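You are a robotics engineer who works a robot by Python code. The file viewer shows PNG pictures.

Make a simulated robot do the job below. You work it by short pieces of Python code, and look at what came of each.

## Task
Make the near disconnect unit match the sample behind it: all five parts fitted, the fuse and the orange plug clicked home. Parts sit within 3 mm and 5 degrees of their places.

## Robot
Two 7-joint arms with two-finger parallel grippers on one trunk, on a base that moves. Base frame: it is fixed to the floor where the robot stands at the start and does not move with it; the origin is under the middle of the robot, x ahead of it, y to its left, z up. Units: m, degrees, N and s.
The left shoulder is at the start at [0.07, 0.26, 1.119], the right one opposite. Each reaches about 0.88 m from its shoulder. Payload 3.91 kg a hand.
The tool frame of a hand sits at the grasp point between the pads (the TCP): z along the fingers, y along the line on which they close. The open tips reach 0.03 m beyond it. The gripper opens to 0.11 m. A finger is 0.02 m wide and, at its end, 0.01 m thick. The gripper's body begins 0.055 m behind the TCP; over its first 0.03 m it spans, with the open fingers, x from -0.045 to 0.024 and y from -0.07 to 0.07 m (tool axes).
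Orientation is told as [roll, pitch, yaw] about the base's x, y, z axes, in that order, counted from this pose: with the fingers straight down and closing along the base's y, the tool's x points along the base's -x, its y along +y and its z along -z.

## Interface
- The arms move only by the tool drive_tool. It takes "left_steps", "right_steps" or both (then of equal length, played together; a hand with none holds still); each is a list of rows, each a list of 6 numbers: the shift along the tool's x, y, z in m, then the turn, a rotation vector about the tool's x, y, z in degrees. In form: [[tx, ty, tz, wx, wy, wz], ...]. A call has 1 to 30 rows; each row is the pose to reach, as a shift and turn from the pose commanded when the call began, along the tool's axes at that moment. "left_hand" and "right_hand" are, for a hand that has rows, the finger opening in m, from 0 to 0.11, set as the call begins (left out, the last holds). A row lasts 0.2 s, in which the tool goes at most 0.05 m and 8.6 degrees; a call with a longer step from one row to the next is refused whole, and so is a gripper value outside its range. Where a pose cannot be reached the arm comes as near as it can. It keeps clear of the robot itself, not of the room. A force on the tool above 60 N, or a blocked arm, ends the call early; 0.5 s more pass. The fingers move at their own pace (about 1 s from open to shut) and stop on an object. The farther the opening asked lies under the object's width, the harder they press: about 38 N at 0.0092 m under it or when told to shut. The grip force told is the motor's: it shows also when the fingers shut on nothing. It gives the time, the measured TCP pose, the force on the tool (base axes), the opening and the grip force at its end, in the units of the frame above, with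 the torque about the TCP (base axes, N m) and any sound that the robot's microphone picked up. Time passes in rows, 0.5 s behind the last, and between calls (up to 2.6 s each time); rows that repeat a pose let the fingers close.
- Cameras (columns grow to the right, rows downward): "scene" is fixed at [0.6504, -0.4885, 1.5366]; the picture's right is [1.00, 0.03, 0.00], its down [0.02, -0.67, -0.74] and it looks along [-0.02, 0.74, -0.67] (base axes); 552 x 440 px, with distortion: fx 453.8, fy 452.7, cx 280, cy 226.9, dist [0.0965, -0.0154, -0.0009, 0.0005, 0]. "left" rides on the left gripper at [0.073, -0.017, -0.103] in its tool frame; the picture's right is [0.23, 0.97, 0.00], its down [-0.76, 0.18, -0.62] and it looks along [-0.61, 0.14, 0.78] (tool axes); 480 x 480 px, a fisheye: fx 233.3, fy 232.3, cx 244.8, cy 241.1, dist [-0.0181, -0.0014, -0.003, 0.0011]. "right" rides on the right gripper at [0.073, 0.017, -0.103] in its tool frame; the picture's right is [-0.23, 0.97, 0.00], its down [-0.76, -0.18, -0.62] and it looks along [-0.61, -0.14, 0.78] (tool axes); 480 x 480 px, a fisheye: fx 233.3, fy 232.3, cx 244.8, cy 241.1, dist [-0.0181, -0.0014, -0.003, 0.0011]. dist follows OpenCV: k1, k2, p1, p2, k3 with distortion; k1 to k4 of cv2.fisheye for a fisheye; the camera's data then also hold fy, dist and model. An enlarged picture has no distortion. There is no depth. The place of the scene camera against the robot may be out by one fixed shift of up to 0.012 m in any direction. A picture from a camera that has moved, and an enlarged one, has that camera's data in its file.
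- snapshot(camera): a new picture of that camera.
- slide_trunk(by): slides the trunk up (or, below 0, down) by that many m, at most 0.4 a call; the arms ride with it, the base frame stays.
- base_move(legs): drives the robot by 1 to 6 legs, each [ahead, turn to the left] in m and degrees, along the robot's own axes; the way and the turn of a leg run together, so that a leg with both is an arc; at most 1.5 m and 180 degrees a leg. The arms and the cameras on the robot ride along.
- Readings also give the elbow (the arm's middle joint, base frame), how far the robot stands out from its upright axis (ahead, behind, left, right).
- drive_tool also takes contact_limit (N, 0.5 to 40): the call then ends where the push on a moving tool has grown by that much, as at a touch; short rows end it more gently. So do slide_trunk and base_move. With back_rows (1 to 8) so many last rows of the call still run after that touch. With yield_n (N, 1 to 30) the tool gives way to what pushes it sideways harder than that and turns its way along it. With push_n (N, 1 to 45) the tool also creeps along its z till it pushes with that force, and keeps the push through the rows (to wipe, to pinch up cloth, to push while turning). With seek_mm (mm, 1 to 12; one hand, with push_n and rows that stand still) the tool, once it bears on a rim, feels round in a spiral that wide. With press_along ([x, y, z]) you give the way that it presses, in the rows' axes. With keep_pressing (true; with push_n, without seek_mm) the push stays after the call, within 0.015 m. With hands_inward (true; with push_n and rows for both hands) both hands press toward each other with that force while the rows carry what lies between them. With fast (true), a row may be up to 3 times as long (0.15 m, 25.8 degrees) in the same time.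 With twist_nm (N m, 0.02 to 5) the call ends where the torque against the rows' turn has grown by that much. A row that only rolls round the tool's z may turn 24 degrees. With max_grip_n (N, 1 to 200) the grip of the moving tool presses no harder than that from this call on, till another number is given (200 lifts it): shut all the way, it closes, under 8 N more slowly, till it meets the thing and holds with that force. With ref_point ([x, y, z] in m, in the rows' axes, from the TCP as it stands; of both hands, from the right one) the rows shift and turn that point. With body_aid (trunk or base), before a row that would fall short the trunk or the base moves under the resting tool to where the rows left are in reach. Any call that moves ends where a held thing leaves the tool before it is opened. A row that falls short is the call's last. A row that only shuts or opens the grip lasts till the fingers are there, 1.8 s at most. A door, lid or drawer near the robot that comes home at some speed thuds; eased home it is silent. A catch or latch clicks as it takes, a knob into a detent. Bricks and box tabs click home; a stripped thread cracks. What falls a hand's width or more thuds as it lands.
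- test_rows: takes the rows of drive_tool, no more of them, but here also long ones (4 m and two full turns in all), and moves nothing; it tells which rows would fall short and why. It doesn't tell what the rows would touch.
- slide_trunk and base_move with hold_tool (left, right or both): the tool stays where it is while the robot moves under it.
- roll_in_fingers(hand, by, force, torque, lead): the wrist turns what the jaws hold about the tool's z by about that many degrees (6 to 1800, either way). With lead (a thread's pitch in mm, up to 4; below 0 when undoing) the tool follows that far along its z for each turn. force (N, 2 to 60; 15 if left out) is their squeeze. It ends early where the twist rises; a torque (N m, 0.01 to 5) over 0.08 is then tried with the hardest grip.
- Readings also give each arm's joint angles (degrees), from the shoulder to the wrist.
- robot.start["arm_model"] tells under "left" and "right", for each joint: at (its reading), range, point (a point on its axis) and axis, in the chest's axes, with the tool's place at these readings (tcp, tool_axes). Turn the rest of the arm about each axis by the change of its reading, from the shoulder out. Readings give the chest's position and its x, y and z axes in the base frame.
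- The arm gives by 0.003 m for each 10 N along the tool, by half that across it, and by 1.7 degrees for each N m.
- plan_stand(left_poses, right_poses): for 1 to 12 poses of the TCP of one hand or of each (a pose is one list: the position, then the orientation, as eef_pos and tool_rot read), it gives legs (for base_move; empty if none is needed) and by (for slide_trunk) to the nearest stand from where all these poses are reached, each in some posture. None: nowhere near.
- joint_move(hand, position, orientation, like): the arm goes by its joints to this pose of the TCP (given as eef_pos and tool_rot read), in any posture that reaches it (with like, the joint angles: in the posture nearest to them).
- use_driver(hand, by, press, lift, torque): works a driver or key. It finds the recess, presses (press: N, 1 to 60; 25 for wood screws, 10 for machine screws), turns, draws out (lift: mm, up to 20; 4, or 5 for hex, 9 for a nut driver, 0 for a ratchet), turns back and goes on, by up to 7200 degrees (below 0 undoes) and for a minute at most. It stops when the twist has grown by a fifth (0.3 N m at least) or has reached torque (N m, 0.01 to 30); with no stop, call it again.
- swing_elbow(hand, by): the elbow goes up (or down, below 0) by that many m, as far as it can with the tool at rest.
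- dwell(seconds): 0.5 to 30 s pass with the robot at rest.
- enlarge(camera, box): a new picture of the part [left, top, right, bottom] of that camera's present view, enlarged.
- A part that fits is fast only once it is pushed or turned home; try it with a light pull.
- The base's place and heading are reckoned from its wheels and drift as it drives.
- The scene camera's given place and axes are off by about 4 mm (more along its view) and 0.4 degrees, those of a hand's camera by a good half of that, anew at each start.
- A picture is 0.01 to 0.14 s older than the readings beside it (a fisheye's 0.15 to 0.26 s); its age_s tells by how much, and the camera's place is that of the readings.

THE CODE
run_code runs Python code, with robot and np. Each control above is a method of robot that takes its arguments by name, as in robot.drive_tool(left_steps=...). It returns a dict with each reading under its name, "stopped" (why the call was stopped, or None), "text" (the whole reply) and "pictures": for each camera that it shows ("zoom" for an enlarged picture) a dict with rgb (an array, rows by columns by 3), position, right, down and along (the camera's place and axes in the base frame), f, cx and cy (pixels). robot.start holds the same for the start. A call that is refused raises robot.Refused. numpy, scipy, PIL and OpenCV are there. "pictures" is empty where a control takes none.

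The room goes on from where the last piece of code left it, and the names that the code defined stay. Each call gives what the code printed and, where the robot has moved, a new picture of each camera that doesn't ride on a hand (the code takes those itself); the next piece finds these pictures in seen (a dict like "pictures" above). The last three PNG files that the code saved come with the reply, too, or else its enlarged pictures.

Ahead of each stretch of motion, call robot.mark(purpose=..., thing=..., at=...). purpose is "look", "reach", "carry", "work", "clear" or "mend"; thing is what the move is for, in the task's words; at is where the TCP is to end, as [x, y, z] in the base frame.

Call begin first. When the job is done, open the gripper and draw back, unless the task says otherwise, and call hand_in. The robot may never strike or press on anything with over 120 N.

Request:
begin()

```text
The code runs in /workdir/runs/start0.
time: 0.0
left_eef_pos: [0.3413, 0.1801, 1.1279]
left_tool_rot: [0.0, 0.0, 0.0]
left_ft_force: [-0.5, -0.8, 0.2]
left_wrist_torque: [0.02, 0.02, -0.03]
left_grip_width: 0.11
left_grasp_force: 0.1
left_joint angles: [145.1, 30.8, -98.6, 131.0, -71.1, 48.4, -165.0]
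left_elbow: [0.2684, 0.4278, 1.3963]
right_eef_pos: [0.45, -0.0772, 1.1627]
right_tool_rot: [0.0, -0.1, -0.1]
right_ft_force: [0.2, -0.2, 0.9]
right_wrist_torque: [0.04, 0.02, -0.04]
right_grip_width: 0.1102
right_grasp_force: 0.0
right_joint angles: [138.8, 9.5, -102.0, 94.5, -83.6, 47.6, 172.5]
right_elbow: [0.3224, -0.2922, 1.4018]
trunk travel left (down, up): [-0.629, 0.311]
robot x, y, heading: [0.0012, 0.0009, 0.1]
stands out: [0.498, 0.284, 0.495, 0.355]
chest position: [0.0002, -0.0, 1.119]
chest axes: [[1.0, 0.0, -0.0001], [0.0, 1.0, -0.0001], [0.0001, 0.0001, 1.0]]
at 0 s; pictures: scene
```

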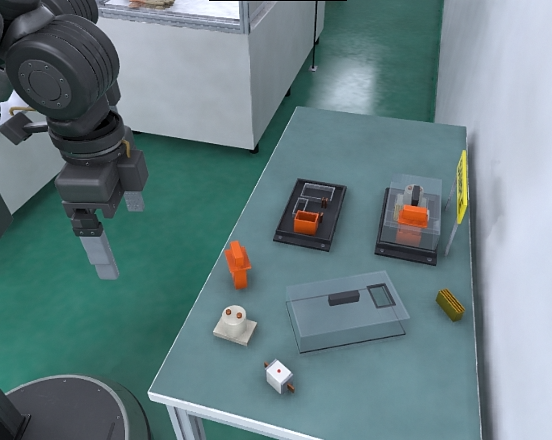

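```python
print(robot.start.keys())
print(robot.start['arm_model'])
from PIL import Image
def save(p,name):
    Image.fromarray(np.asarray(p['rgb']).astype(np.uint8)).save(name)
r=robot.enlarge(camera='scene',box=[260,165,360,265]); print(r.keys(), r['text']); 
z=r['pictures']['zoom']; print({k:(v if k!='rgb' else v.shape) for k,v in z.items()})
Z={}
Z['near']=z;save(z,'a.png')
r=robot.enlarge(camera='scene',box=[365,165,465,270]); Z['sample']=r['pictures']['zoom'];save(Z['sample'],'b.png')
r=robot.enlarge(camera='scene',box=[195,225,345,405]); Z['parts']=r['pictures']['zoom'];save(Z['parts'],'c.png')
```

```text
dict_keys(['stopped', 'text', 'time', 'left_eef_pos', 'left_tool_rot', 'left_ft_force', 'left_wrist_torque', 'left_grip_width', 'left_grasp_force', 'left_joint angles', 'left_elbow', 'right_eef_pos', 'right_tool_rot', 'right_ft_force', 'right_wrist_torque', 'right_grip_width', 'right_grasp_force', 'right_joint angles', 'right_elbow', 'trunk travel left (down, up)', 'robot x, y, heading', 'stands out', 'chest position', 'chest axes', 'pictures', 'arm_model'])
{'left': {'at': [145.14, 30.81, -98.65, 131.02, -71.13, 48.42, -165.05], 'range': [[-66.0, 170.0], [-23.0, 147.0], [-147.0, 147.0], [2.0, 144.0], [-84.0, 84.0], [-115.0, 115.0], [-172.0, 172.0]], 'point': [[0.0698, 0.1877, 0.0001], [0.0698, 0.2601, 0.0001], [0.1256, 0.3182, 0.0801], [0.2684, 0.4275, 0.2771], [0.2858, 0.1955, 0.2506], [0.3418, 0.1805, 0.1991], [0.3418, 0.1805, 0.1441]], 'axis': [[0.0, -1.0, -0.0001], [-0.8207, 0.0, 0.5714], [-0.4908, -0.5121, -0.7049], [0.7673, 0.1292, -0.6281], [-0.6412, 0.1709, -0.7481], [0.2583, 0.9661, -0.0007], [0.0001, 0.0007, 1.0]], 'slides': [False, False, False, False, False, False, False], 'tcp': [0.3418, 0.1804, 0.0091], 'tool_axes': [[-1.0, 0.0003, 0.0001], [0.0003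, 1.0, -0.0007], [-0.0001, -0.0007, -1.0]]}, 'right': {'at': [138.78, 9.49, -102.05, 94.51, -83.65, 47.59, 172.46], 'range': [[-66.0, 170.0], [-23.0, 147.0], [-147.0, 147.0], [2.0, 144.0], [-84.0, 84.0], [-115.0, 115.0], [-172.0, 172.0]], 'point': [[0.0698, -0.1879, 0.0001], [0.0698, -0.2602, 0.0001], [0.1436, -0.2789, 0.0843], [0.3239, -0.2927, 0.2803], [0.3937, -0.0693, 0.2859], [0.4504, -0.0768, 0.2337], [0.4504, -0.0768, 0.1787]], 'axis': [[0.0, -1.0, -0.0001], [0.7523, 0.0, -0.6588], [0.6498, -0.1649, 0.742], [-0.7131, 0.2059, 0.6702], [0.6685, -0.0885, 0.7384], [0.1311, 0.9914, 0.0001], [0.0001, 0.0001, -1.0]], 'slides': [False, False, False, False, False, False, False], 'tcp': [0.4504, -0.0768, 0.0437], 'tool_axes': [[-1.0, -0.0001, -0.0001], [-0.0001, 1.0, 0.0001], [0.0001, 0.0001, -1.0]]}}
dict_keys(['stopped', 'text', '4.43 times; it has an f, cx and cy of its own', 'pictures']) 4.43 times; it has an f, cx and cy of its own
{'position': array([ 0.6504, -0.4885,  1.5366]), 'right': array([0.9997, 0.0257, 0.    ]), 'down': array([ 0.0172, -0.6694, -0.7427]), 'along': array([-0.0191,  0.7424, -0.6697]), 'f': 2008.7, 'cx': 143.8, 'cy': 273.8, 'age_s': 0.096, 'rgb': (443, 552, 3)}
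at 0 s; pictures: a.png, b.png, c.png
```

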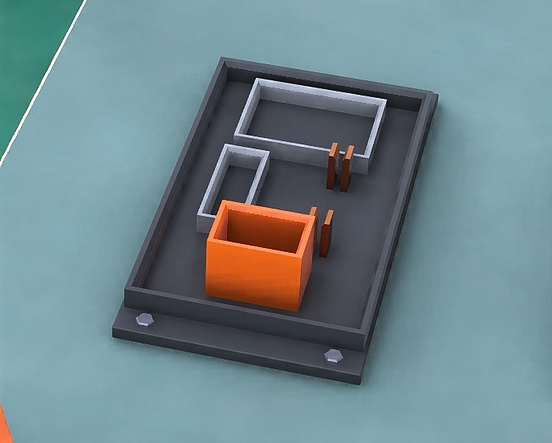

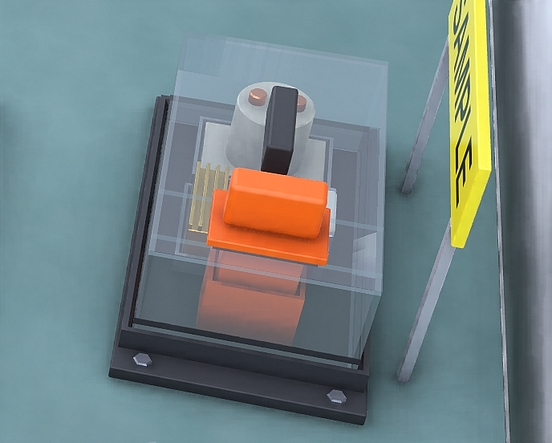

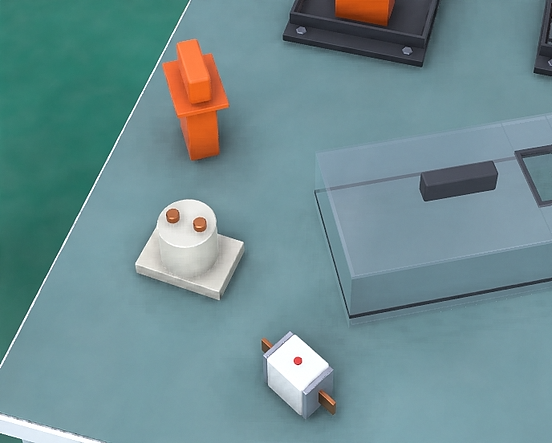

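```python
def zoom(cam,box,name):
    z=robot.enlarge(camera=cam,box=box)['pictures']['zoom']; Z[name]=z; save(z,name+'.png'); print(name,z['rgb'].shape,z['f'],z['cx'],z['cy']); return z
zoom('scene',[275,255,425,375],'cover')
zoom('scene',[410,270,490,335],'res')
zoom('scene',[200,230,280,295],'plug')
```

```text
cover (443, 552, 3) 1686.3 18.4 -104.0
res (443, 552, 3) 3110.5 -869.3 -290.9
plug (443, 552, 3) 3091.2 547.7 -21.4
at 0 s; pictures: cover.png, res.png, plug.png
```

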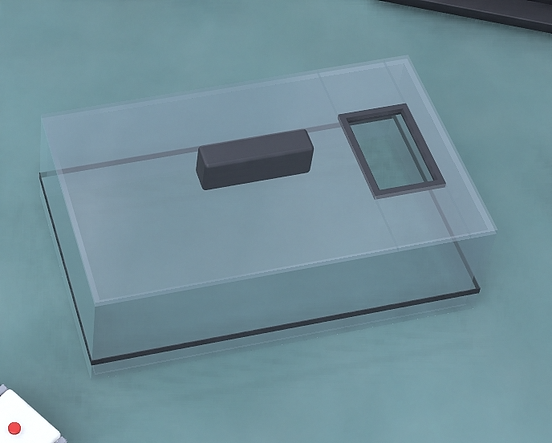

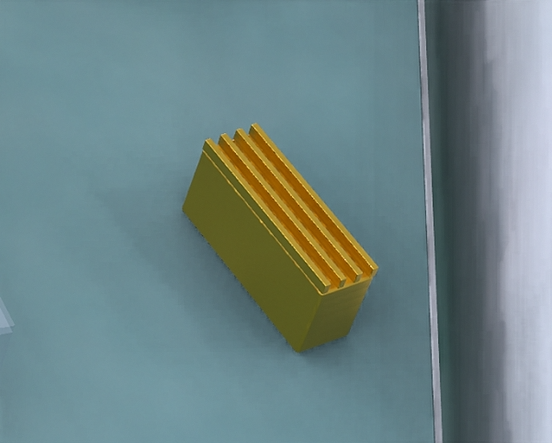

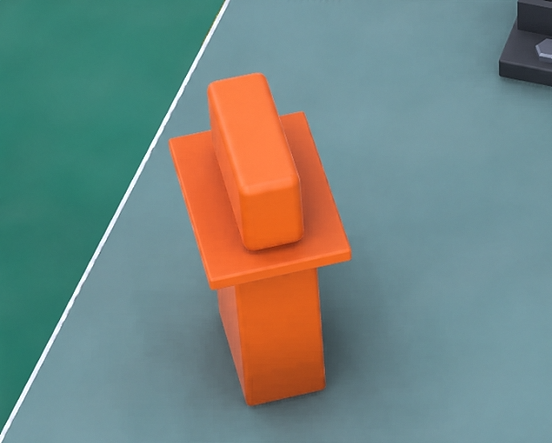

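```python
zoom('scene',[195,295,275,358],'cont')
zoom('scene',[240,345,320,408],'fuse')
zoom('scene',[370,175,450,240],'samp2')
```

```text
cont (443, 552, 3) 3145.3 586.4 -466.6
fuse (443, 552, 3) 3151.6 276.1 -809.2
samp2 (443, 552, 3) 3098.9 -602.5 353.3
at 0 s; pictures: cont.png, fuse.png, samp2.png
```

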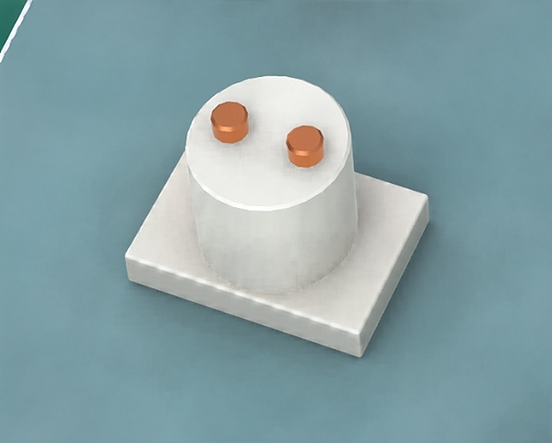

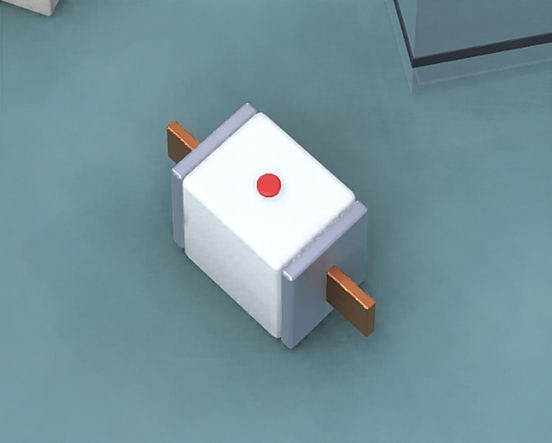

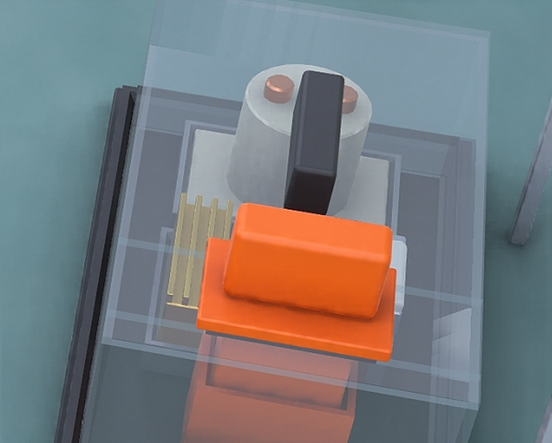

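```python
S={}
def snap(cam,name):
    p=robot.snapshot(camera=cam)['pictures'][cam]; S[name]=p; save(p,name+'.png'); return p
for c in ['left','right','scene']:
    p=snap(c,c+'0'); print({k:(v if k!='rgb' else v.shape) for k,v in p.items()})
```

```text
{'position': array([0.2694, 0.1631, 1.2317]), 'right': array([-2.276e-01,  9.737e-01, -1.000e-04]), 'down': array([0.7613, 0.1781, 0.6236]), 'along': array([ 0.6071,  0.1419, -0.7818]), 'f': 233.3, 'cx': 244.8, 'cy': 241.1, 'fy': 232.3, 'dist': array([-0.0181, -0.0014, -0.003 ,  0.0011]), 'model': 'fisheye', 'age_s': 0.21, 'rgb': (480, 480, 3)}
{'position': array([ 0.377 , -0.0582,  1.265 ]), 'right': array([0.2271, 0.9739, 0.001 ]), 'down': array([ 0.7618, -0.1783,  0.6229]), 'along': array([ 0.6068, -0.1408, -0.7824]), 'f': 233.3, 'cx': 244.8, 'cy': 241.1, 'fy': 232.3, 'dist': array([-0.0181, -0.0014, -0.003 ,  0.0011]), 'model': 'fisheye', 'age_s': 0.254, 'rgb': (480, 480, 3)}
{'position': array([ 0.6504, -0.4885,  1.5366]), 'right': array([0.9997, 0.0257, 0.    ]), 'down': array([ 0.0172, -0.6694, -0.7427]), 'along': array([-0.0191,  0.7424, -0.6697]), 'f': 453.8, 'cx': 280.0, 'cy': 226.9, 'fy': 452.7, 'dist': array([ 0.0965, -0.0154, -0.0009,  0.0005,  0.    ]), 'model': 'radial', 'age_s': 0.096, 'rgb': (440, 552, 3)}
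at 0 s; pictures: left0.png, right0.png, scene0.png
```

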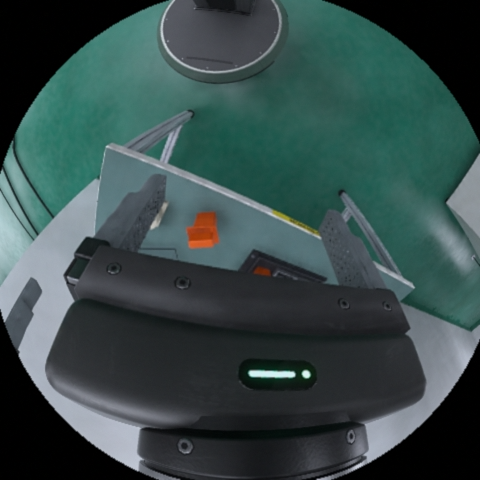

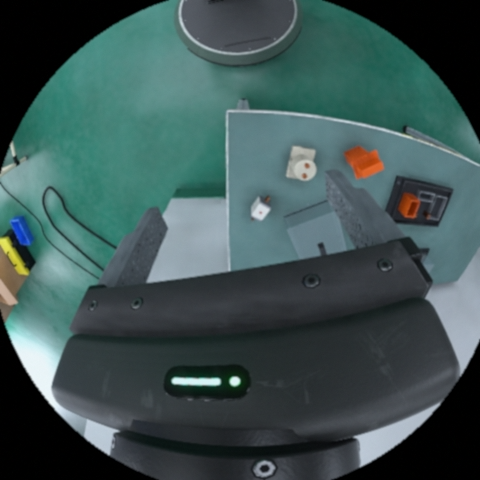

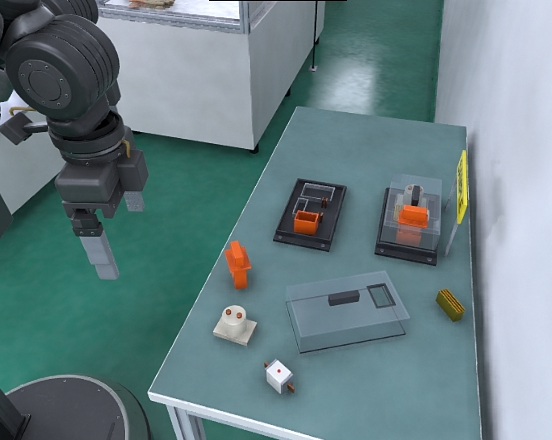

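```python
zoom('right',[215,95,335,235],'r_a')
zoom('right',[335,135,465,245],'r_b')
zoom('left',[90,130,250,270],'l_a')
for n in ['r_a','r_b','l_a']: print({k:(v if k!='rgb' else v.shape) for k,v in Z[n].items()})
```

```text
r_a (480, 480, 3) 630.4 134.6 496.4
r_b (480, 480, 3) 381.0 -155.7 388.7
l_a (480, 480, 3) 527.3 466.9 368.7
{'position': array([ 0.377 , -0.0582,  1.265 ]), 'right': array([0.2271, 0.9739, 0.001 ]), 'down': array([ 0.7618, -0.1783,  0.6229]), 'along': array([ 0.6068, -0.1408, -0.7824]), 'f': 630.4, 'cx': 134.6, 'cy': 496.4, 'age_s': 0.254, 'rgb': (480, 480, 3)}
{'position': array([ 0.377 , -0.0582,  1.265 ]), 'right': array([0.2271, 0.9739, 0.001 ]), 'down': array([ 0.7618, -0.1783,  0.6229]), 'along': array([ 0.6068, -0.1408, -0.7824]), 'f': 381.0, 'cx': -155.7, 'cy': 388.7, 'age_s': 0.254, 'rgb': (480, 480, 3)}
{'position': array([0.2694, 0.1631, 1.2317]), 'right': array([-2.276e-01,  9.737e-01, -1.000e-04]), 'down': array([0.7613, 0.1781, 0.6236]), 'along': array([ 0.6071,  0.1419, -0.7818]), 'f': 527.3, 'cx': 466.9, 'cy': 368.7, 'age_s': 0.21, 'rgb': (480, 480, 3)}
at 0 s; pictures: r_a.png, r_b.png, l_a.png
```

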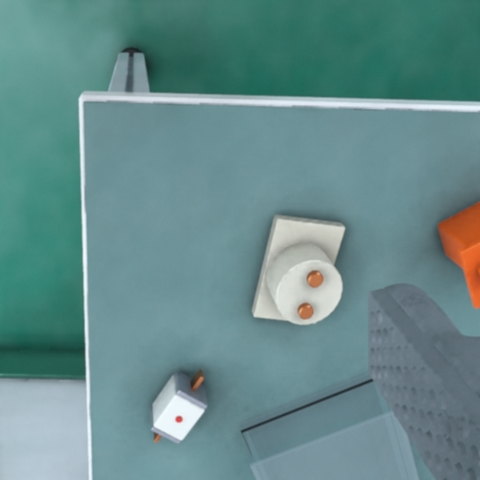

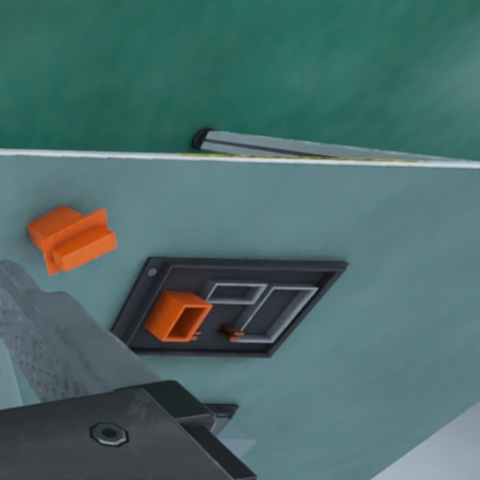

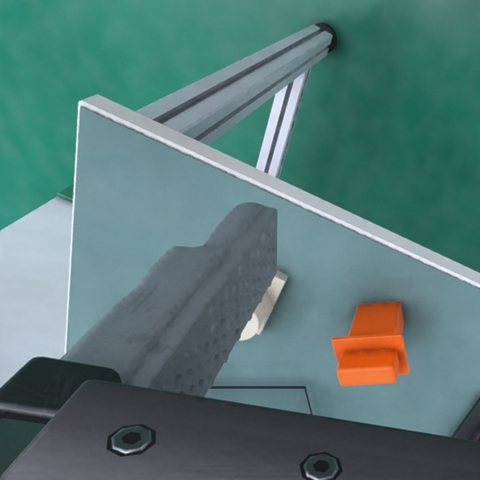

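```python
import cv2
from scipy.spatial.transform import Rotation as Rot
from scipy.optimize import least_squares
np.set_printoptions(precision=4,suppress=True,linewidth=150)
def camR(p):
    M=np.stack([p['right'],p['down'],p['along']],1).astype(float)
    u,s,vt=np.linalg.svd(M); return u@vt
def ray(p,uv):
    u,v=uv
    m=p.get('model')
    fy=p.get('fy',p['f'])
    K=np.array([[p['f'],0,p['cx']],[0,fy,p['cy']],[0,0,1.]])
    if m=='fisheye':
        x=(u-p['cx'])/p['f'];y=(v-p['cy'])/fy; td=np.hypot(x,y); k=p['dist']; t=td
        for i in range(20): t=td/(1+k[0]*t**2+k[1]*t**4+k[2]*t**6+k[3]*t**8)
        d=np.array([x/td*np.sin(t),y/td*np.sin(t),np.cos(t)])
    elif m is not None and 'dist' in p:
        x,y=cv2.undistortPoints(np.array([[[u,v]]],float),K,np.array(p['dist'],float))[0,0]; d=np.array([x,y,1])
    else:
        d=np.array([(u-p['cx'])/p['f'],(v-p['cy'])/fy,1])
    d=camR(p)@d
    return np.array(p['position'],float), d/np.linalg.norm(d)
def proj(p,X):
    X=np.atleast_2d(np.asarray(X,float)); c=(X-p['position'])@camR(p)
    m=p.get('model'); fy=p.get('fy',p['f'])
    if m=='fisheye':
        r=np.hypot(c[:,0],c[:,1])+1e-12; t=np.arctan2(r,c[:,2]);k=p['dist']
        td=t*(1+k[0]*t**2+k[1]*t**4+k[2]*t**6+k[3]*t**8)
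        x=c[:,0]/r*td;y=c[:,1]/r*td
    else:
        x=c[:,0]/c[:,2];y=c[:,1]/c[:,2]
        if m is not None and 'dist' in p:
            k1,k2,p1,p2,k3=p['dist']; r2=x*x+y*y; g=1+k1*r2+k2*r2**2+k3*r2**3
            x,y=x*g+2*p1*x*y+p2*(r2+2*x*x), y*g+p1*(r2+2*y*y)+2*p2*x*y
    return np.stack([x*p['f']+p['cx'],y*fy+p['cy']],1)
def tri(*obs):
    A=np.zeros((3,3));b=np.zeros(3);rs=[]
    for p,uv in obs:
        o,d=ray(p,uv);M=np.eye(3)-np.outer(d,d);A+=M;b+=M@o;rs.append((o,M))
    X=np.linalg.solve(A,b)
    return X,np.array([np.linalg.norm(M@(X-o)) for o,M in rs])
def onz(p,uv,z):
    o,d=ray(p,uv); return o+d*(z-o[2])/d[2]
print('t1',tri((Z['cont'],(229,114)),(Z['r_a'],(316,280))))
print('t2',tri((Z['cont'],(305,138)),(Z['r_a'],(306,312))))
print('dot',tri((Z['fuse'],(268.5,184)),(Z['r_a'],(179,419))))
print('corner',tri((S['scene0'],(149,392)),(Z['r_a'],(81,97)),(Z['l_a'],(80,102))))
print('cbase',tri((Z['cont'],(125,256)),(Z['r_a'],(275,217))))
print('cbase2',tri((Z['cont'],(360,335)),(Z['r_a'],(253,317))))
print('base',tri((Z['near'],(112,328)),(Z['r_b'],(149,258))))
print('base',tri((Z['near'],(361,375)),(Z['r_b'],(101,350))))
print('sock',tri((Z['near'],(207,235)),(Z['r_b'],(184,304))))
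print('sock',tri((Z['near'],(319,214)),(Z['r_b'],(190,341))))
```

```text
t1 (array([0.5422, 0.0228, 0.8658]), array([0.0008, 0.0008]))
t2 (array([0.5628, 0.0157, 0.8652]), array([0.0012, 0.0012]))
dot (array([ 0.6374, -0.0822,  0.844 ]), array([0.0011, 0.0011]))
corner (array([ 0.4194, -0.0995,  0.8016]), array([0.0017, 0.0025, 0.0037]))
cbase (array([0.5119, 0.0077, 0.822 ]), array([0.0014, 0.0014]))
cbase2 (array([ 0.5777, -0.0147,  0.8214]), array([0.0008, 0.0008]))
base (array([0.6136, 0.2561, 0.823 ]), array([0.0034, 0.0034]))
base (array([0.7397, 0.2268, 0.8204]), array([0.004, 0.004]))
sock (array([0.6614, 0.284 , 0.8614]), array([0.0046, 0.0046]))
sock (array([0.7203, 0.3091, 0.8571]), array([0.0032, 0.0032]))
at 0 s; pictures: none, as the robot has not moved
```

```python
zt=0.811
def quad(p,pts,z,name):
    P=np.array([onz(p,q,z) for q in pts]); 
    e=[P[(i+1)%len(P)]-P[i] for i in range(len(P))]
    print(name,'c',P.mean(0),'len',np.array([np.linalg.norm(x) for x in e]),'ang',np.array([np.degrees(np.arctan2(x[1],x[0])) for x in e]).round(1))
    return P
def height(p,uvb,uvt,z):
    B=onz(p,uvb,z); o,d=ray(p,uvt); t=np.dot(B[:2]-o[:2],d[:2])/np.dot(d[:2],d[:2]); return (o+t*d)[2]-z
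print('cont base h',height(Z['cont'],(360,357),(360,335),zt))
quad(Z['cont'],[(125,256),(360,335),(429,196)],zt+0.010,'cont')
print('fuse h',height(Z['fuse'],(291,348),(291,279),zt))
quad(Z['fuse'],[(172,170),(291,279),(367,208),(249,102)],zt+0.032,'fuse')
print('res h',height(Z['res'],(299,352),(324,294),zt))
quad(Z['res'],[(206,140),(326,290),(378,268),(255,123)],zt+0.032,'res')
print('cover h',height(Z['cover'],(92,377),(94,304),zt))
quad(Z['cover'],[(41,117),(94,304),(497,233),(409,56)],zt+0.062,'cover')
quad(Z['near'],[(112,329),(361,376),(438,94)],zt+0.008,'plate')
print('plate h',height(Z['near'],(360,384),(361,376),zt))
print('rim h',height(Z['near'],(364,348),(366,333),zt+0.008))
quad(Z['near'],[(124,289),(366,333),(433,91),(220,57)],zt+0.020,'rim')
print('sock h',height(Z['near'],(298,312),(302,256),zt+0.008))
quad(Z['near'],[(207,236),(302,256),(319,214),(222,200)],zt+0.048,'sock')
quad(Z['near'],[(234,135),(371,158),(387,98),(256,78)],zt+0.02,'cpocket')
quad(Z['near'],[(197,215),(245,223),(270,151),(225,144)],zt+0.02,'rpocket')
quad(S['scene0'],[(149,392),(296,107),(466,127),(479,430)],zt,'table')
```

```text
cont base h 0.010175821344548086
cont c [0.5615 0.0091 0.821 ] len [0.0696 0.0476 0.0839] ang [ -19.5   71.  -165. ]
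fuse h 0.03295940025892374
fuse c [ 0.6383 -0.0819  0.843 ] len [0.0408 0.0262 0.0408 0.0265] ang [ -43.3   46.6  136.2 -133.4]
res h 0.02679062227147133
res c [0.9641 0.0799 0.843 ] len [0.0569 0.0182 0.0561 0.0171] ang [ -68.7   26.   112.5 -156.6]
cover h 0.06127235598086844
cover c [0.7578 0.0452 0.873 ] len [0.1154 0.1993 0.1172 0.2006] ang [ -76.8   13.1  102.6 -166.4]
plate c [0.7187 0.3225 0.819 ] len [0.1307 0.2448 0.2776] ang [ -13.8   76.2 -131.9]
plate h 0.005754555780853821
rim h 0.010667285585672648
rim c [0.7075 0.3696 0.831 ] len [0.1275 0.2117 0.1278 0.2122] ang [ -13.6   76.2  166.2 -103.7]
sock h 0.039085458325895495
sock c [0.6914 0.301  0.859 ] len [0.0504 0.0347 0.0515 0.0301] ang [ -16.5   73.4  168.7 -105. ]
cpocket c [0.7232 0.431  0.831 ] len [0.0789 0.0573 0.0778 0.0562] ang [ -13.9   77.4  167.  -103.7]
rpocket c [0.6784 0.3703 0.831 ] len [0.0266 0.0644 0.0259 0.0642] ang [ -13.    76.7  167.3 -103.9]
table c [0.8076 0.3633 0.811 ] len [1.0514 0.5376 0.9705 0.5334] ang [  76.4  -13.7 -104.2  175.1]
at 0 s; pictures: none, as the robot has not moved
```

```python
print('leg foot',tri((Z['r_a'],(131,54)),(Z['l_a'],(324,37))))
print('leg2 foot',tri((Z['r_b'],(203,139)),(S['left0'],(343,194))))
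for z in (0.0,0.1,0.2,0.3):
    P=np.array([onz(S['right0'],q,z) for q in [(175,12),(190,50),(237,66),(285,46),(301,10)]]); Q=np.array([onz(S['left0'],q,z) for q in [(158,35),(178,72),(222,83),(270,65),(289,25)]])
    print(z,np.linalg.norm(P[:,:2],axis=1),np.linalg.norm(Q[:,:2],axis=1))
print('plug flange',tri((Z['plug'],(168,140)),(Z['r_b'],(104,208)),(Z['l_a'],(402,335))))
print('plug flange',tri((Z['plug'],(209,280)),(Z['r_b'],(42,240)),(Z['l_a'],(331,338))))
quad(Z['plug'],[(168,140),(209,280),(351,250),(304,112)],0.875,'flange')
AM=robot.start['arm_model']
def fk(side,q,full=False):
    m=AM[side]; R=np.eye(3); t=np.zeros(3); pts=[];axs=[]
    for i in range(7):
        a=np.array(m['axis'][i]);a=a/np.linalg.norm(a);p=np.array(m['point'][i])
        pts.append(R@p+t);axs.append(R@a)
        Ri=Rot.from_rotvec(a*np.radians(q[i]-m['at'][i])).as_matrix()
        t=R@(p-Ri@p)+t;R=R@Ri
    P=R@np.array(m['tcp'])+t; T=R@np.array(m['tool_axes']).T
    return (P,T,np.array(pts),np.array(axs)) if full else (P,T)
R0=np.diag([-1.,1,-1])
def Rof(rpy): return Rot.from_euler('xyz',rpy,degrees=True).as_matrix()@R0
def rpyof(R): return Rot.from_matrix(R@R0).as_euler('xyz',degrees=True)
TA=-13.7
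poses={'cont_pick':[0.552,0.019,0.86,0,0,TA+84],'cont_put':[0.723,0.431,0.87,0,0,TA+90],
'res_pick':[0.964,0.08,0.85,0,0,TA+126],'res_put':[0.678,0.37,0.86,0,0,TA+90],
'fuse_pick':[0.638,-0.082,0.85,0,0,TA+150],'fuse_put':[0.735,0.355,0.86,0,0,TA+90],
'cov_pick':[0.758,0.045,0.905,0,0,TA+207],'cov_put':[0.7075,0.37,0.99,0,0,TA+90],
'plug_pick':[0.545,0.14,0.91,0,0,TA+130],'plug_put':[0.691,0.301,0.92,0,0,TA+180]}
L=[list(v[:5])+[(v[5]+180)%360-180] for v in poses.values()]
print(robot.plan_stand(left_poses=L)['text'])
print(robot.plan_stand(right_poses=L)['text'])
```

```text
leg foot (array([ 0.4539, -0.0756,  0.0518]), array([0.0073, 0.0073]))
leg2 foot (array([ 0.7253,  0.9074, -0.0198]), array([0.0014, 0.0014]))
0.0 [0.3394 0.2896 0.2659 0.2694 0.3284] [0.3396 0.3076 0.2804 0.2843 0.3176]
0.1 [0.3026 0.2821 0.2748 0.2667 0.2968] [0.302  0.2931 0.2817 0.2831 0.2959]
0.2 [0.269  0.2771 0.2839 0.2664 0.2687] [0.2667 0.2807 0.2832 0.2826 0.2767]
0.3 [0.2402 0.275  0.2929 0.2683 0.2454] [0.2346 0.2707 0.285  0.2827 0.2606]
plug flange (array([0.521 , 0.1649, 0.8774]), array([0.002 , 0.004 , 0.0029]))
plug flange (array([0.5386, 0.1094, 0.8768]), array([0.0016, 0.003 , 0.0019]))
flange c [0.548  0.1475 0.875 ] len [0.0595 0.0421 0.0598 0.0421] ang [ -71.9   17.7  108.  -161.9]
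legs: [[0.0, 33.7], [0.2704, 0.0], [0.0, -93.7]]
by: -0.3
legs: [[0.0, 35.5], [0.6452, 0.0], [0.0, -35.5]]
by: 0.3
at 0 s; pictures: scene
```

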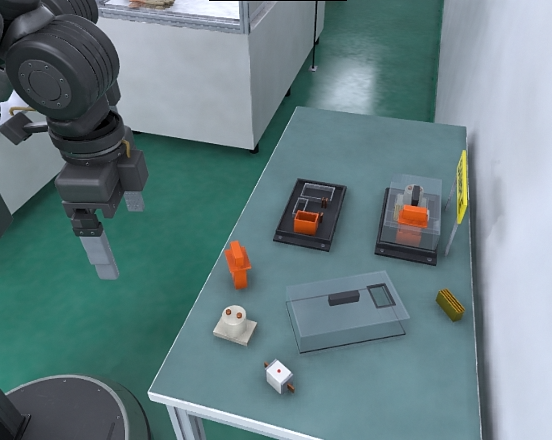

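```python
def ik(side,P,R,q0,w=0.02):
    rg=np.array(AM[side]['range']);mid=rg.mean(1);h=(rg[:,1]-rg[:,0])/2
    def f(q):
        p,T=fk(side,q)
        return np.concatenate([(p-P)*10,Rot.from_matrix(T@R.T).as_rotvec()*2,w*((q-mid)/h)**4])
    s=least_squares(f,np.clip(q0,rg[:,0]+1e-3,rg[:,1]-1e-3),bounds=(rg[:,0],rg[:,1]),max_nfev=60)
    q=s.x;r=f(q)
    return q,np.linalg.norm(r[:3])/10,np.degrees(np.linalg.norm(r[3:6])/2),np.minimum(q-rg[:,0],rg[:,1]-q).min()
def evalstand(side,x,y,hd,zc,verbose=True):
    Rb=Rot.from_euler('z',hd,degrees=True).as_matrix(); q=np.array(AM[side]['at'])
    print('stand',x,y,hd,zc,'leg dist',np.hypot(x-0.455,y+0.075))
    for k,v in poses.items():
        P=Rb.T@(np.array(v[:3])-[x,y,zc]);R=Rb.T@Rof(v[3:])
        q0=q.copy(); q0[6]=(-165+v[5]-hd) if side=='left' else (172-(v[5]-hd))
        q,e,a,m=ik(side,P,R,q0)
        el=Rb@fk(side,q,True)[2][3]+[x,y,zc]
        print('  ',k.ljust(10),q.round(0),round(e,4),round(a,1),'margin',round(m),'elbow',el.round(2))
evalstand('left',0.17,0.10,-40,1.119)
evalstand('left',0.22,0.17,-35,1.119)
evalstand('left',0.30,0.27,-30,1.119)
evalstand('right',0.36,0.36,10,1.119)
```

```text
stand 0.17 0.1 -40 1.119 leg dist 0.3344398301638129
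   cont_pick  [ 113.   22. -120.  143.  -60.   -3.  -45.] 0.0 0.0 margin 1 elbow [0.73 0.12 1.24]
   cont_put   [  20.  121.  -56.  124.  -48.    8. -137.] 0.0 0.0 margin 20 elbow [0.58 0.54 1.29]
   res_pick   [ 102.   37. -128.   53.  -71.   26. -101.] 0.0 0.0 margin 13 elbow [0.77 0.21 1.17]
   res_put    [  13.  119.  -47.  137.  -48.   -1. -122.] 0.0 0.0 margin 7 elbow [0.6  0.53 1.28]
   fuse_pick  [ 108.   21. -119.  113.  -63.    7.   -4.] 0.0 0.0 margin 21 elbow [0.73 0.11 1.22]
   fuse_put   [ 137.   85. -147.  121.  -84.   -0. -120.] 0.0538 4.7 margin 0 elbow [0.67 0.51 1.14]
   cov_pick   [ 119.   44. -125.  113.  -69.   13.   28.] 0.0 0.0 margin 15 elbow [0.75 0.27 1.24]
   cov_put    [ 158.   64. -147.  144.  -84.   22.  -88.] 0.1196 9.3 margin 0 elbow [0.68 0.45 1.28]
   plug_pick  [ 135.   31. -147.  144.  -42.   15.  -19.] 0.0476 12.9 margin 0 elbow [0.7  0.23 1.33]
   plug_put   [ 149.   74. -147.  143.  -84.   10.   -2.] 0.0411 4.4 margin 0 elbow [0.69 0.47 1.21]
stand 0.22 0.17 -35 1.119 leg dist 0.33948490393535913
   cont_pick  [ 111.    4. -114.  129.  -60.    3.  -43.] 0.0 0.0 margin 15 elbow [0.72 0.14 1.24]
   cont_put   [ 140.   81. -147.  138.  -84.    0. -106.] 0.037 4.1 margin 0 elbow [0.7  0.61 1.16]
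   res_pick   [ 101.   23. -127.   54.  -69.   27.  -90.] 0.0 0.0 margin 15 elbow [0.79 0.24 1.17]
   res_put    [ 140.   79. -147.  144.  -78.    3.  -98.] 0.0157 4.2 margin 0 elbow [0.7  0.6  1.17]
   fuse_pick  [ 107.    2. -116.   99.  -62.   13.   -3.] 0.0 0.0 margin 22 elbow [0.72 0.12 1.21]
   fuse_put   [ 125.   78. -130.  138.  -81.    1. -101.] 0.0 0.0 margin 3 elbow [0.72 0.59 1.16]
   cov_pick   [ 115.   25. -121.  107.  -65.   16.   38.] 0.0 0.0 margin 19 elbow [0.77 0.27 1.26]
   cov_put    [ 166.   69. -147.  144.  -84.   27.  -95.] 0.0123 1.6 margin 0 elbow [0.68 0.59 1.26]
   plug_pick  [ 141.   -3. -147.  144.  -17.    7.   -0.] 0.0232 6.3 margin 0 elbow [0.62 0.16 1.4 ]
   plug_put   [ 144.   58. -147.  144.  -65.   12.    6.] 0.0105 2.9 margin 0 elbow [0.73 0.52 1.28]
stand 0.3 0.27 -30 1.119 leg dist 0.3782195129815489
   cont_pick  [ 108.  -18. -107.  106.  -64.   11.  -46.] 0.0 0.0 margin 5 elbow [0.71 0.17 1.22]
   cont_put   [ 130.   55. -147.  144.  -58.    3.  -87.] 0.0239 6.5 margin 0 elbow [0.81 0.62 1.25]
   res_pick   [ 100.    3. -127.   50.  -67.   30.  -78.] 0.0 0.0 margin 17 elbow [0.82 0.27 1.17]
   res_put    [ 124.   32. -147.  144.  -44.    0.  -70.] 0.0343 9.3 margin 0 elbow [0.83 0.48 1.28]
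   fuse_pick  [ 103.  -23. -112.   70.  -68.   20.   -9.] 0.0 0.0 margin 0 elbow [0.69 0.14 1.18]
   fuse_put   [ 126.   35. -147.  144.  -46.   -5.  -72.] 0.0049 1.3 margin 0 elbow [0.83 0.5  1.29]
   cov_pick   [ 113.    2. -117.   95.  -62.   21.   46.] 0.0 0.0 margin 22 elbow [0.79 0.27 1.26]
   cov_put    [ 154.   36. -147.  144.  -46.   27.  -72.] 0.0227 5.9 margin 0 elbow [0.73 0.56 1.39]
   plug_pick  [ 119.   -8. -103.  136.  -58.    9.   19.] 0.0 0.0 margin 8 elbow [0.73 0.23 1.29]
   plug_put   [ 139.   17. -147.  144.  -32.    8.   31.] 0.0134 3.7 margin 0 elbow [0.76 0.41 1.38]
stand 0.36 0.36 10 1.119 leg dist 0.44525273721786374
   cont_pick  [-34. 134. -46. 144.  -0.   1.  59.] 0.0736 20.0 margin 0 elbow [ 0.68 -0.14  1.31]
   cont_put   [-66. 147.  64. 137. -39.   1. 125.] 0.1179 27.9 margin 0 elbow [ 0.81 -0.01  1.24]
   res_pick   [-63. 143.  37.  95. -52.  18.  42.] 0.0 0.0 margin 3 elbow [ 0.8  -0.04  1.24]
   res_put    [-66. 147.  62. 144. -42.  -1. 130.] 0.0927 23.4 margin 0 elbow [ 0.81 -0.01  1.24]
   fuse_pick  [-28. 139. -49. 144.  -2. -11.  -6.] 0.0057 1.5 margin 0 elbow [ 0.66 -0.12  1.35]
   fuse_put   [-66. 147.  61. 138. -45.   0. 124.] 0.0759 20.1 margin 0 elbow [ 0.81 -0.01  1.24]
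   cov_pick   [-35. 129.  23. 142. -54.   5. -20.] 0.0 0.0 margin 2 elbow [ 0.69 -0.14  1.3 ]
   cov_put    [-66. 147.  91. 140. -62.  19. 140.] 0.0598 20.0 margin 0 elbow [ 0.81 -0.01  1.26]
   plug_pick  [-57. 147.  38. 144. -42.  22.  81.] 0.1108 29.5 margin 0 elbow [ 0.79 -0.02  1.28]
   plug_put   [-66. 147.  76. 144. -60.  12.  47.] 0.0418 13.8 margin 0 elbow [ 0.81 -0.01  1.25]
at 0 s; pictures: none, as the robot has not moved
```

```python
import time
def rod(a,t):
    K=np.array([[0,-a[2],a[1]],[a[2],0,-a[0]],[-a[1],a[0],0]]);return np.eye(3)+np.sin(t)*K+(1-np.cos(t))*K@K
_M={s:dict(a=np.array(AM[s]['axis'])/np.linalg.norm(AM[s]['axis'],axis=1)[:,None],p=np.array(AM[s]['point']),at=np.array(AM[s]['at']),rg=np.array(AM[s]['range']),tcp=np.array(AM[s]['tcp']),T=np.array(AM[s]['tool_axes']).T) for s in AM}
def fk(side,q,full=False):
    m=_M[side]; R=np.eye(3); t=np.zeros(3); pts=[];axs=[]
    for i in range(7):
        a=m['a'][i];p=m['p'][i]
        pts.append(R@p+t);axs.append(R@a)
        Ri=rod(a,np.radians(q[i]-m['at'][i]))
        t=R@(p-Ri@p)+t;R=R@Ri
    P=R@m['tcp']+t; T=R@m['T']
    return (P,T,np.array(pts),np.array(axs)) if full else (P,T)
def ikm(side,P,q0):
    # position + vertical tool, maximise joint margin (j1..j6)
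    m=_M[side];rg=m['rg'];q=np.array(q0,float)
    for it in range(50):
        p,T,pts,axs=fk(side,q,True)
        e=np.concatenate([P-p,0.3*np.cross(T[:,2],[0,0,-1])[:2]])
        J=np.vstack([np.cross(axs,p-pts).T,0.3*axs.T[:2]])[:,:6]
        Jp=J.T@np.linalg.inv(J@J.T+1e-4*np.eye(5))
        g=(np.exp(-(q-rg[:,0])/12)-np.exp(-(rg[:,1]-q)/12))[:6]
        dq=np.degrees(Jp@e)+(np.eye(6)-Jp@J)@g*(8 if it<42 else 0)
        dq*=min(1,15/np.abs(dq).max()) if np.abs(dq).max()>0 else 1
        q[:6]=np.clip(q[:6]+dq,rg[:6,0],rg[:6,1])
    err=np.linalg.norm(e)
    return q,(np.minimum(q-rg[:,0],rg[:,1]-q)[:6].min() if err<1e-3 else -err*500)
t0=time.time()
xs=np.arange(0.15,0.81,0.05);ys=np.arange(-0.1,0.86,0.06);zs=np.array([-0.5,-0.42,-0.34,-0.26,-0.18,-0.1,0.0])
G=np.zeros((len(xs),len(ys),len(zs)))
for k,z in enumerate(zs):
  for i,x in enumerate(xs):
    for j,y in enumerate(ys):
        G[i,j,k]=ikm('left',np.array([x,y,z]),[105,40,-110,110,-65,10,0])[1]
print(time.time()-t0)
print(ys.round(2))
for k in (1,3,5):
    print('z',zs[k]); 
    for i,x in enumerate(xs): print(round(x,2),' '.join('%4d'%v for v in G[i,:,k]))
```

```text
15.121925830841064
[-0.1  -0.04  0.02  0.08  0.14  0.2   0.26  0.32  0.38  0.44  0.5   0.56  0.62  0.68  0.74  0.8 ]
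z -0.42
0.15  -32  -15   -6   -2  -17  -45  -64  -35  -12    3   11   21   26   26   24   23
0.2  -19   -3    3    6    0  -15  -21  -14    0    7   15   24   31   30   29   29
0.25   -6    3    9   12    6    2    0    2    6   12   19   29   30   31   31   32
0.3    1    7   14   18   13    9    8    9   13   18   25   27   28   28   29   30
0.35    3   10   18   21   20   17   16   17   20   23   24   25   26   27   27   26
0.4    4   12   20   23   23   22   22   22   23   23   24   25   25   26   26    6
0.45    4   13   21   23   23   23   23   23   23   24   24   24   25   25   20  -11
0.5    1   12   20   23   24   24   24   24   24   24   24   24   24   25  -20  -37
0.55  -26    8   18   23   23   24   24   24   24   24   24   24   24  -14  -29  -44
0.6  -43   -5   12   21   22   23   23   23   23   23   23   18  -26  -32  -51  -60
0.65  -60  -34  -26   11   21   22   22   22   22   18   -2  -26  -38  -45  -58  -84
0.7  -61  -45  -44  -39  -36  -28  -26  -29  -34  -30  -36  -44  -49  -64  -83  -98
0.75  -73  -61  -59  -53  -50  -46  -44  -43  -44  -44  -51  -56  -71  -86  -99 -109
0.8  -87  -83  -77  -67  -43  -59  -56  -55  -58  -60  -70  -81  -92 -101 -112 -129
z -0.26
0.15  -41  -26  -29  -64 -108 -145 -139 -103  -77  -58  -18    6   19   25   24   21
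0.2  -23   -6   -3  -42  -80 -107 -110  -89  -57  -34   -4   10   21   21   19   13
0.25   -7    3    4  -17  -47  -68  -73  -62  -40  -22  -10    9   13   13    9  -22
0.3    1    8   11    3  -13  -30  -35  -28  -13    1  -23  -25  -13  -15  -29  -10
0.35    4   11   19   11    5    1    0    1    5    6    1  -10  -19  -17   -4    3
0.4    5   13   21   21   15   12   10   12   13    9    6    3    2    2    4    1
0.45    5   14   22   24   23   22   20   17   15   12    9    8    7    6    7  -60
0.5    4   13   22   24   23   22   20   18   16   14   12   10    9    9  -27  -70
0.55    0   11   20   23   22   21   20   18   16   15   13   12   10   -1  -66  -68
0.6  -31    5   15   21   21   20   19   18   16   15   13   12   -7  -48  -62  -68
0.65  -65  -18    7   17   19   18   18   17   15   14   10  -32  -51  -58  -66  -77
0.7  -60  -42  -24  -36    1    8    9    7   -1  -34  -46  -58  -60  -66  -79  -98
0.75  -68  -58  -52  -64  -55  -52  -44  -54  -58  -61  -63  -64  -69  -82  -97  -93
0.8  -87  -75  -73  -74  -66  -69  -64  -64  -62  -68  -69  -77  -92 -100 -104 -108
z -0.1
0.15    1    7  -12  -54  -87 -110 -116 -111 -141 -122 -146 -145 -136 -108   14   18
0.2    4   11    0  -35  -66  -84  -90  -84  -85 -125 -140 -161 -153 -110   17   21
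0.25    6   14    5  -11  -39  -56  -61  -54  -39  -52 -125 -159 -181 -105   20  -94
0.3    8   16   12    4   -8  -24  -29  -24  -11   -6  -49 -127 -175    7 -143  -84
0.35    9   17   20   12    6    2    1    2    6    0  -31  -66  -87 -102  -91  -66
0.4    8   17   26   21   16   13   12   13    7    1   -2  -31  -51  -56  -48  -78
0.45    7   16   24   25   23   21   17   13    9    4    0   -3  -18  -27  -55  -80
0.5    4   13   22   24   22   20   17   14   10    6    3    0   -3  -25  -74  -86
0.55   -4    9   18   22   21   19   16   13   10    7    4    1  -12  -81  -81  -89
0.6  -29    2   13   18   18   17   15   12   10    6    3  -18  -81  -88  -89  -93
0.65  -70  -66    0    8   11   11   10    8    5   -1  -72  -74  -82  -88  -93  -99
0.7  -81  -64  -78  -71  -69  -51  -61  -77  -86  -53  -66  -88  -86  -93  -99 -108
0.75  -82  -70  -68  -87  -77  -91  -69  -91  -69  -94  -89  -91  -96 -101 -111  -94
0.8 -101  -88  -83  -93  -86  -86  -95  -86  -97  -91  -97 -100 -107 -117 -104 -115
at 0 s; pictures: none, as the robot has not moved
```

```python
from scipy.interpolate import RegularGridInterpolator as RGI
GI=RGI((xs,ys,zs),G,bounds_error=False,fill_value=-50)
PP=np.array([v[:3] for v in poses.values()]+[[0.964,0.08,0.93],[0.545,0.14,0.99],[0.552,0.019,0.95],[0.638,-0.082,0.93],[0.691,0.301,1.0]])
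res=[]
for x in np.arange(0.0,0.42,0.02):
  for y in np.arange(-0.1,0.6,0.02):
    if np.hypot(x-0.455,y+0.075)<0.36 or x*0.9715-y*0.2368>0.24: continue
    for hd in np.arange(-90,10,5):
      Rb=rod([0,0,1],np.radians(hd))
      for zc in (1.12,1.16,1.2,1.24,1.28,1.32):
        m=GI((PP-[x,y,zc])@Rb); res.append((m.min(),x,y,hd,zc))
res.sort(reverse=True)
for r in res[:15]: print(np.round(r,2))
print()
for r in [r for r in res if np.hypot(r[1],r[2])<0.3][:10]: print(np.round(r,2))
```

```text
[ -1.56   0.2    0.32 -55.     1.32]
[ -1.7    0.18   0.28 -55.     1.32]
[ -1.83   0.22   0.22 -40.     1.32]
[ -2.71   0.18   0.32 -60.     1.32]
[ -3.05   0.2    0.36 -60.     1.32]
[ -3.36   0.24   0.22 -35.     1.32]
[ -3.48   0.22   0.26 -45.     1.32]
[ -3.57   0.18   0.4  -70.     1.32]
[ -3.73   0.18   0.3  -60.     1.32]
[ -4.07   0.2    0.2  -40.     1.32]
[ -4.15   0.18   0.36 -65.     1.32]
[ -4.28   0.2    0.22 -35.     1.16]
[ -4.34   0.2    0.26 -50.     1.32]
[ -4.36   0.22   0.2  -30.     1.2 ]
[ -4.43   0.2    0.26 -45.     1.28]

[ -4.07   0.2    0.2  -40.     1.32]
[ -4.28   0.2    0.22 -35.     1.16]
[ -4.36   0.22   0.2  -30.     1.2 ]
[ -4.94   0.22   0.2  -30.     1.16]
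[ -5.75   0.2    0.22 -35.     1.2 ]
[ -5.86   0.2    0.22 -45.     1.32]
[ -7.14   0.2    0.22 -40.     1.28]
[ -7.45   0.22   0.2  -35.     1.28]
[ -8.29   0.14   0.26 -55.     1.28]
[ -8.59   0.16   0.22 -50.     1.32]
at 0 s; pictures: none, as the robot has not moved
```

```python
isres=PP[:,0]>0.9
res=[]
for x in np.arange(0.0,0.42,0.01):
  for y in np.arange(-0.1,0.5,0.01):
    if np.hypot(x-0.455,y+0.075)<0.35 or x*0.9715-y*0.2368>0.24: continue
    for hd in np.arange(-80,0,5):
      Rb=rod([0,0,1],np.radians(hd))
      m1=GI((PP[isres]-[x,y,1.119])@Rb).min()
      if m1<8: continue
      for zc in (1.2,1.24,1.28,1.32):
        m=GI((PP[~isres]-[x,y,zc])@Rb); res.append((min(m1,m.min()),x,y,hd,zc,m1))
res.sort(reverse=True)
for r in res[:25]: print(np.round(r,2))
```

```text
[ -0.48   0.2    0.28 -50.     1.32   8.36]
[ -1.27   0.26   0.22 -30.     1.32   8.85]
[ -1.39   0.23   0.2  -35.     1.32   8.44]
[ -2.39   0.21   0.29 -50.     1.32  10.21]
[ -2.57   0.21   0.24 -45.     1.32  11.29]
[ -2.6    0.2    0.27 -50.     1.32   8.11]
[ -2.66   0.24   0.22 -35.     1.32   8.91]
[ -2.96   0.25   0.24 -35.     1.32   8.93]
[ -2.98   0.2    0.23 -45.     1.32  10.76]
[ -3.17   0.27   0.24 -30.     1.32   8.41]
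[ -3.36   0.27   0.23 -30.     1.32   9.82]
[ -3.48   0.22   0.26 -45.     1.32   8.68]
[ -3.54   0.26   0.26 -35.     1.32   8.86]
[ -3.58   0.24   0.21 -35.     1.32  10.13]
[ -4.34   0.2    0.26 -50.     1.32   8.08]
[ -4.44   0.21   0.23 -45.     1.32  11.24]
[ -4.54   0.21   0.28 -50.     1.32   9.71]
[ -4.56   0.22   0.21 -40.     1.32   9.74]
[ -4.62   0.25   0.23 -35.     1.32  10.07]
[ -4.63   0.26   0.25 -35.     1.32  10.09]
[ -4.82   0.19   0.22 -45.     1.32   9.39]
[ -4.85   0.23   0.22 -40.     1.32  11.55]
[ -4.93   0.22   0.25 -45.     1.32  11.81]
[ -5.62   0.24   0.25 -40.     1.32   8.22]
[ -5.73   0.2    0.25 -50.     1.32   8.27]
at 0 s; pictures: none, as the robot has not moved
```

```python
print(onz(Z['r_a'],(131,54),0.01),onz(Z['l_a'],(324,37),0.01))
for a,tn in [(0.12,-45),(0.13,-50),(0.13,-55),(0.13,-60),(0.14,-65),(0.14,-70)]:
    r=a/np.radians(tn); x=r*np.sin(np.radians(tn)); y=r*(1-np.cos(np.radians(tn)))
    Rb=rod([0,0,1],np.radians(tn))
    out=[]
    for zc in (1.119,1.16,1.2,1.24,1.28):
        q,m=ikm('left',(np.array([0.964,0.08,0.85])-[x,y,zc])@Rb,[70,60,-100,60,-65,30,0]); q2,m2=ikm('left',(np.array([0.964,0.08,0.95])-[x,y,zc])@Rb,[70,60,-100,60,-65,30,0]);out.append((round(m),round(m2),round(q[3])))
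    print(a,tn,round(x,3),round(y,3),round(np.hypot(x-0.455,y+0.075),3),out)
res=[]
for x in np.arange(0.0,0.3,0.02):
  for y in np.arange(-0.1,0.4,0.02):
    if np.hypot(x-0.455,y+0.075)<0.34: continue
    for hd in np.arange(-50,10,5):
      Rb=rod([0,0,1],np.radians(hd))
      for zc in (1.12,1.16,1.2,1.24,1.28):
        m=GI((PP[~isres]-[x,y,zc])@Rb); res.append((m.min(),x,y,hd,zc))
res.sort(reverse=True)
for r in res[:8]: print(np.round(r,2))
for r in [r for r in res if r[2]<-0.05 and r[1]>0.09][:6]: print(np.round(r,2))
for r in [r for r in res if r[4]<1.17][:6]: print(np.round(r,2))
```

```text
[ 0.4499 -0.08    0.01  ] [ 0.4671 -0.0804  0.01  ]
0.12 -45 0.108 -0.045 0.348 [(10, -6, 35), (15, 5, 33), (16, 9, 30), (13, 13, 26), (7, 17, 21)]
0.13 -50 0.114 -0.053 0.342 [(8, -2, 45), (12, 2, 44), (17, 6, 41), (22, 10, 36), (25, 14, 30)]
0.13 -55 0.111 -0.058 0.344 [(5, -16, 46), (10, -3, 45), (16, 3, 43), (21, 7, 39), (28, 13, 34)]
0.13 -60 0.108 -0.062 0.348 [(0, -39, 43), (7, -18, 44), (15, -6, 43), (22, 4, 41), (30, 11, 36)]
0.14 -65 0.112 -0.071 0.343 [(-20, -35, 41), (5, -66, 45), (15, -39, 46), (26, -1, 46), (37, 10, 43)]
0.14 -70 0.108 -0.075 0.347 [(18, -21, 54), (16, 25, 49), (24, 22, 48), (37, 15, 48), (38, 19, 46)]
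[16.02  0.1  -0.04 -5.    1.28]
[15.99  0.1  -0.06 -5.    1.28]
[ 15.86   0.1    0.   -10.     1.28]
[ 15.71   0.08  -0.02 -10.     1.28]
[15.57  0.1  -0.08 -5.    1.28]
[ 15.32   0.08   0.04 -15.     1.28]
[ 15.25   0.08  -0.04 -10.     1.28]
[ 15.22   0.1   -0.02 -10.     1.28]
[15.99  0.1  -0.06 -5.    1.28]
[15.57  0.1  -0.08 -5.    1.28]
[ 13.86   0.1   -0.06 -10.     1.28]
[ 13.77   0.1   -0.08 -10.     1.28]
[13.69  0.1  -0.06 -5.    1.24]
[ 13.43   0.1   -0.1  -10.     1.28]
[11.74  0.12  0.   -5.    1.16]
[11.65  0.1   0.   -5.    1.16]
[ 11.09   0.1    0.04 -10.     1.16]
[10.97  0.1  -0.06  0.    1.16]
[ 10.85   0.12   0.04 -10.     1.16]
[10.83  0.1  -0.02 -5.    1.16]
at 0 s; pictures: none, as the robot has not moved
```

```python
U=np.array([np.cos(np.radians(TA)),np.sin(np.radians(TA)),0]);V=np.array([-U[1],U[0],0])
def uv(P): return np.array([P@U,P@V,P[2]])
for z in (0,0.05,0.1,0.15):
    print(z,[uv(onz(S['scene0'],q,z)) for q in [(435,120),(443,2)]],[uv(onz(Z['r_a'],q,z)) for q in [(5,378),(80,379),(5,348)]])
print('res',uv(np.array([0.964,0.08,0.84])), 'table back',uv(onz(Z['res'],(431,221),zt)))
zoom('scene',[0,100,220,290],'grip')
zoom('scene',[400,20,552,160],'wall')
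zoom('left',[0,230,110,380],'l_b')
```

```text
0 [array([1.0232, 2.63  , 0.    ]), array([1.0264, 5.1729, 0.    ])] [array([ 1.0522, -0.2485,  0.    ]), array([ 1.0531, -0.0813,  0.    ]), array([ 0.9801, -0.24  ,  0.    ])]
0.05 [array([1.0142, 2.534 , 0.05  ]), array([1.0173, 4.9941, 0.05  ])] [array([ 1.0256, -0.2373,  0.05  ]), array([ 1.0265, -0.0768,  0.05  ]), array([ 0.9564, -0.2292,  0.05  ])]
0.1 [array([1.0052, 2.438 , 0.1   ]), array([1.0082, 4.8154, 0.1   ])] [array([ 0.9991, -0.2262,  0.1   ]), array([ 0.9999, -0.0723,  0.1   ]), array([ 0.9326, -0.2184,  0.1   ])]
0.15 [array([0.9963, 2.342 , 0.15  ]), array([0.9992, 4.6366, 0.15  ])] [array([ 0.9725, -0.2151,  0.15  ]), array([ 0.9733, -0.0678,  0.15  ]), array([ 0.9089, -0.2076,  0.15  ])]
res [0.9176 0.306  0.84  ] table back [0.9656 0.339  0.811 ]
grip (443, 552, 3) 1062.8 647.4 295.0
wall (443, 552, 3) 1463.3 -337.0 651.6
l_b (480, 480, 3) 215.3 461.5 18.1
at 0 s; pictures: grip.png, wall.png, l_b.png
```

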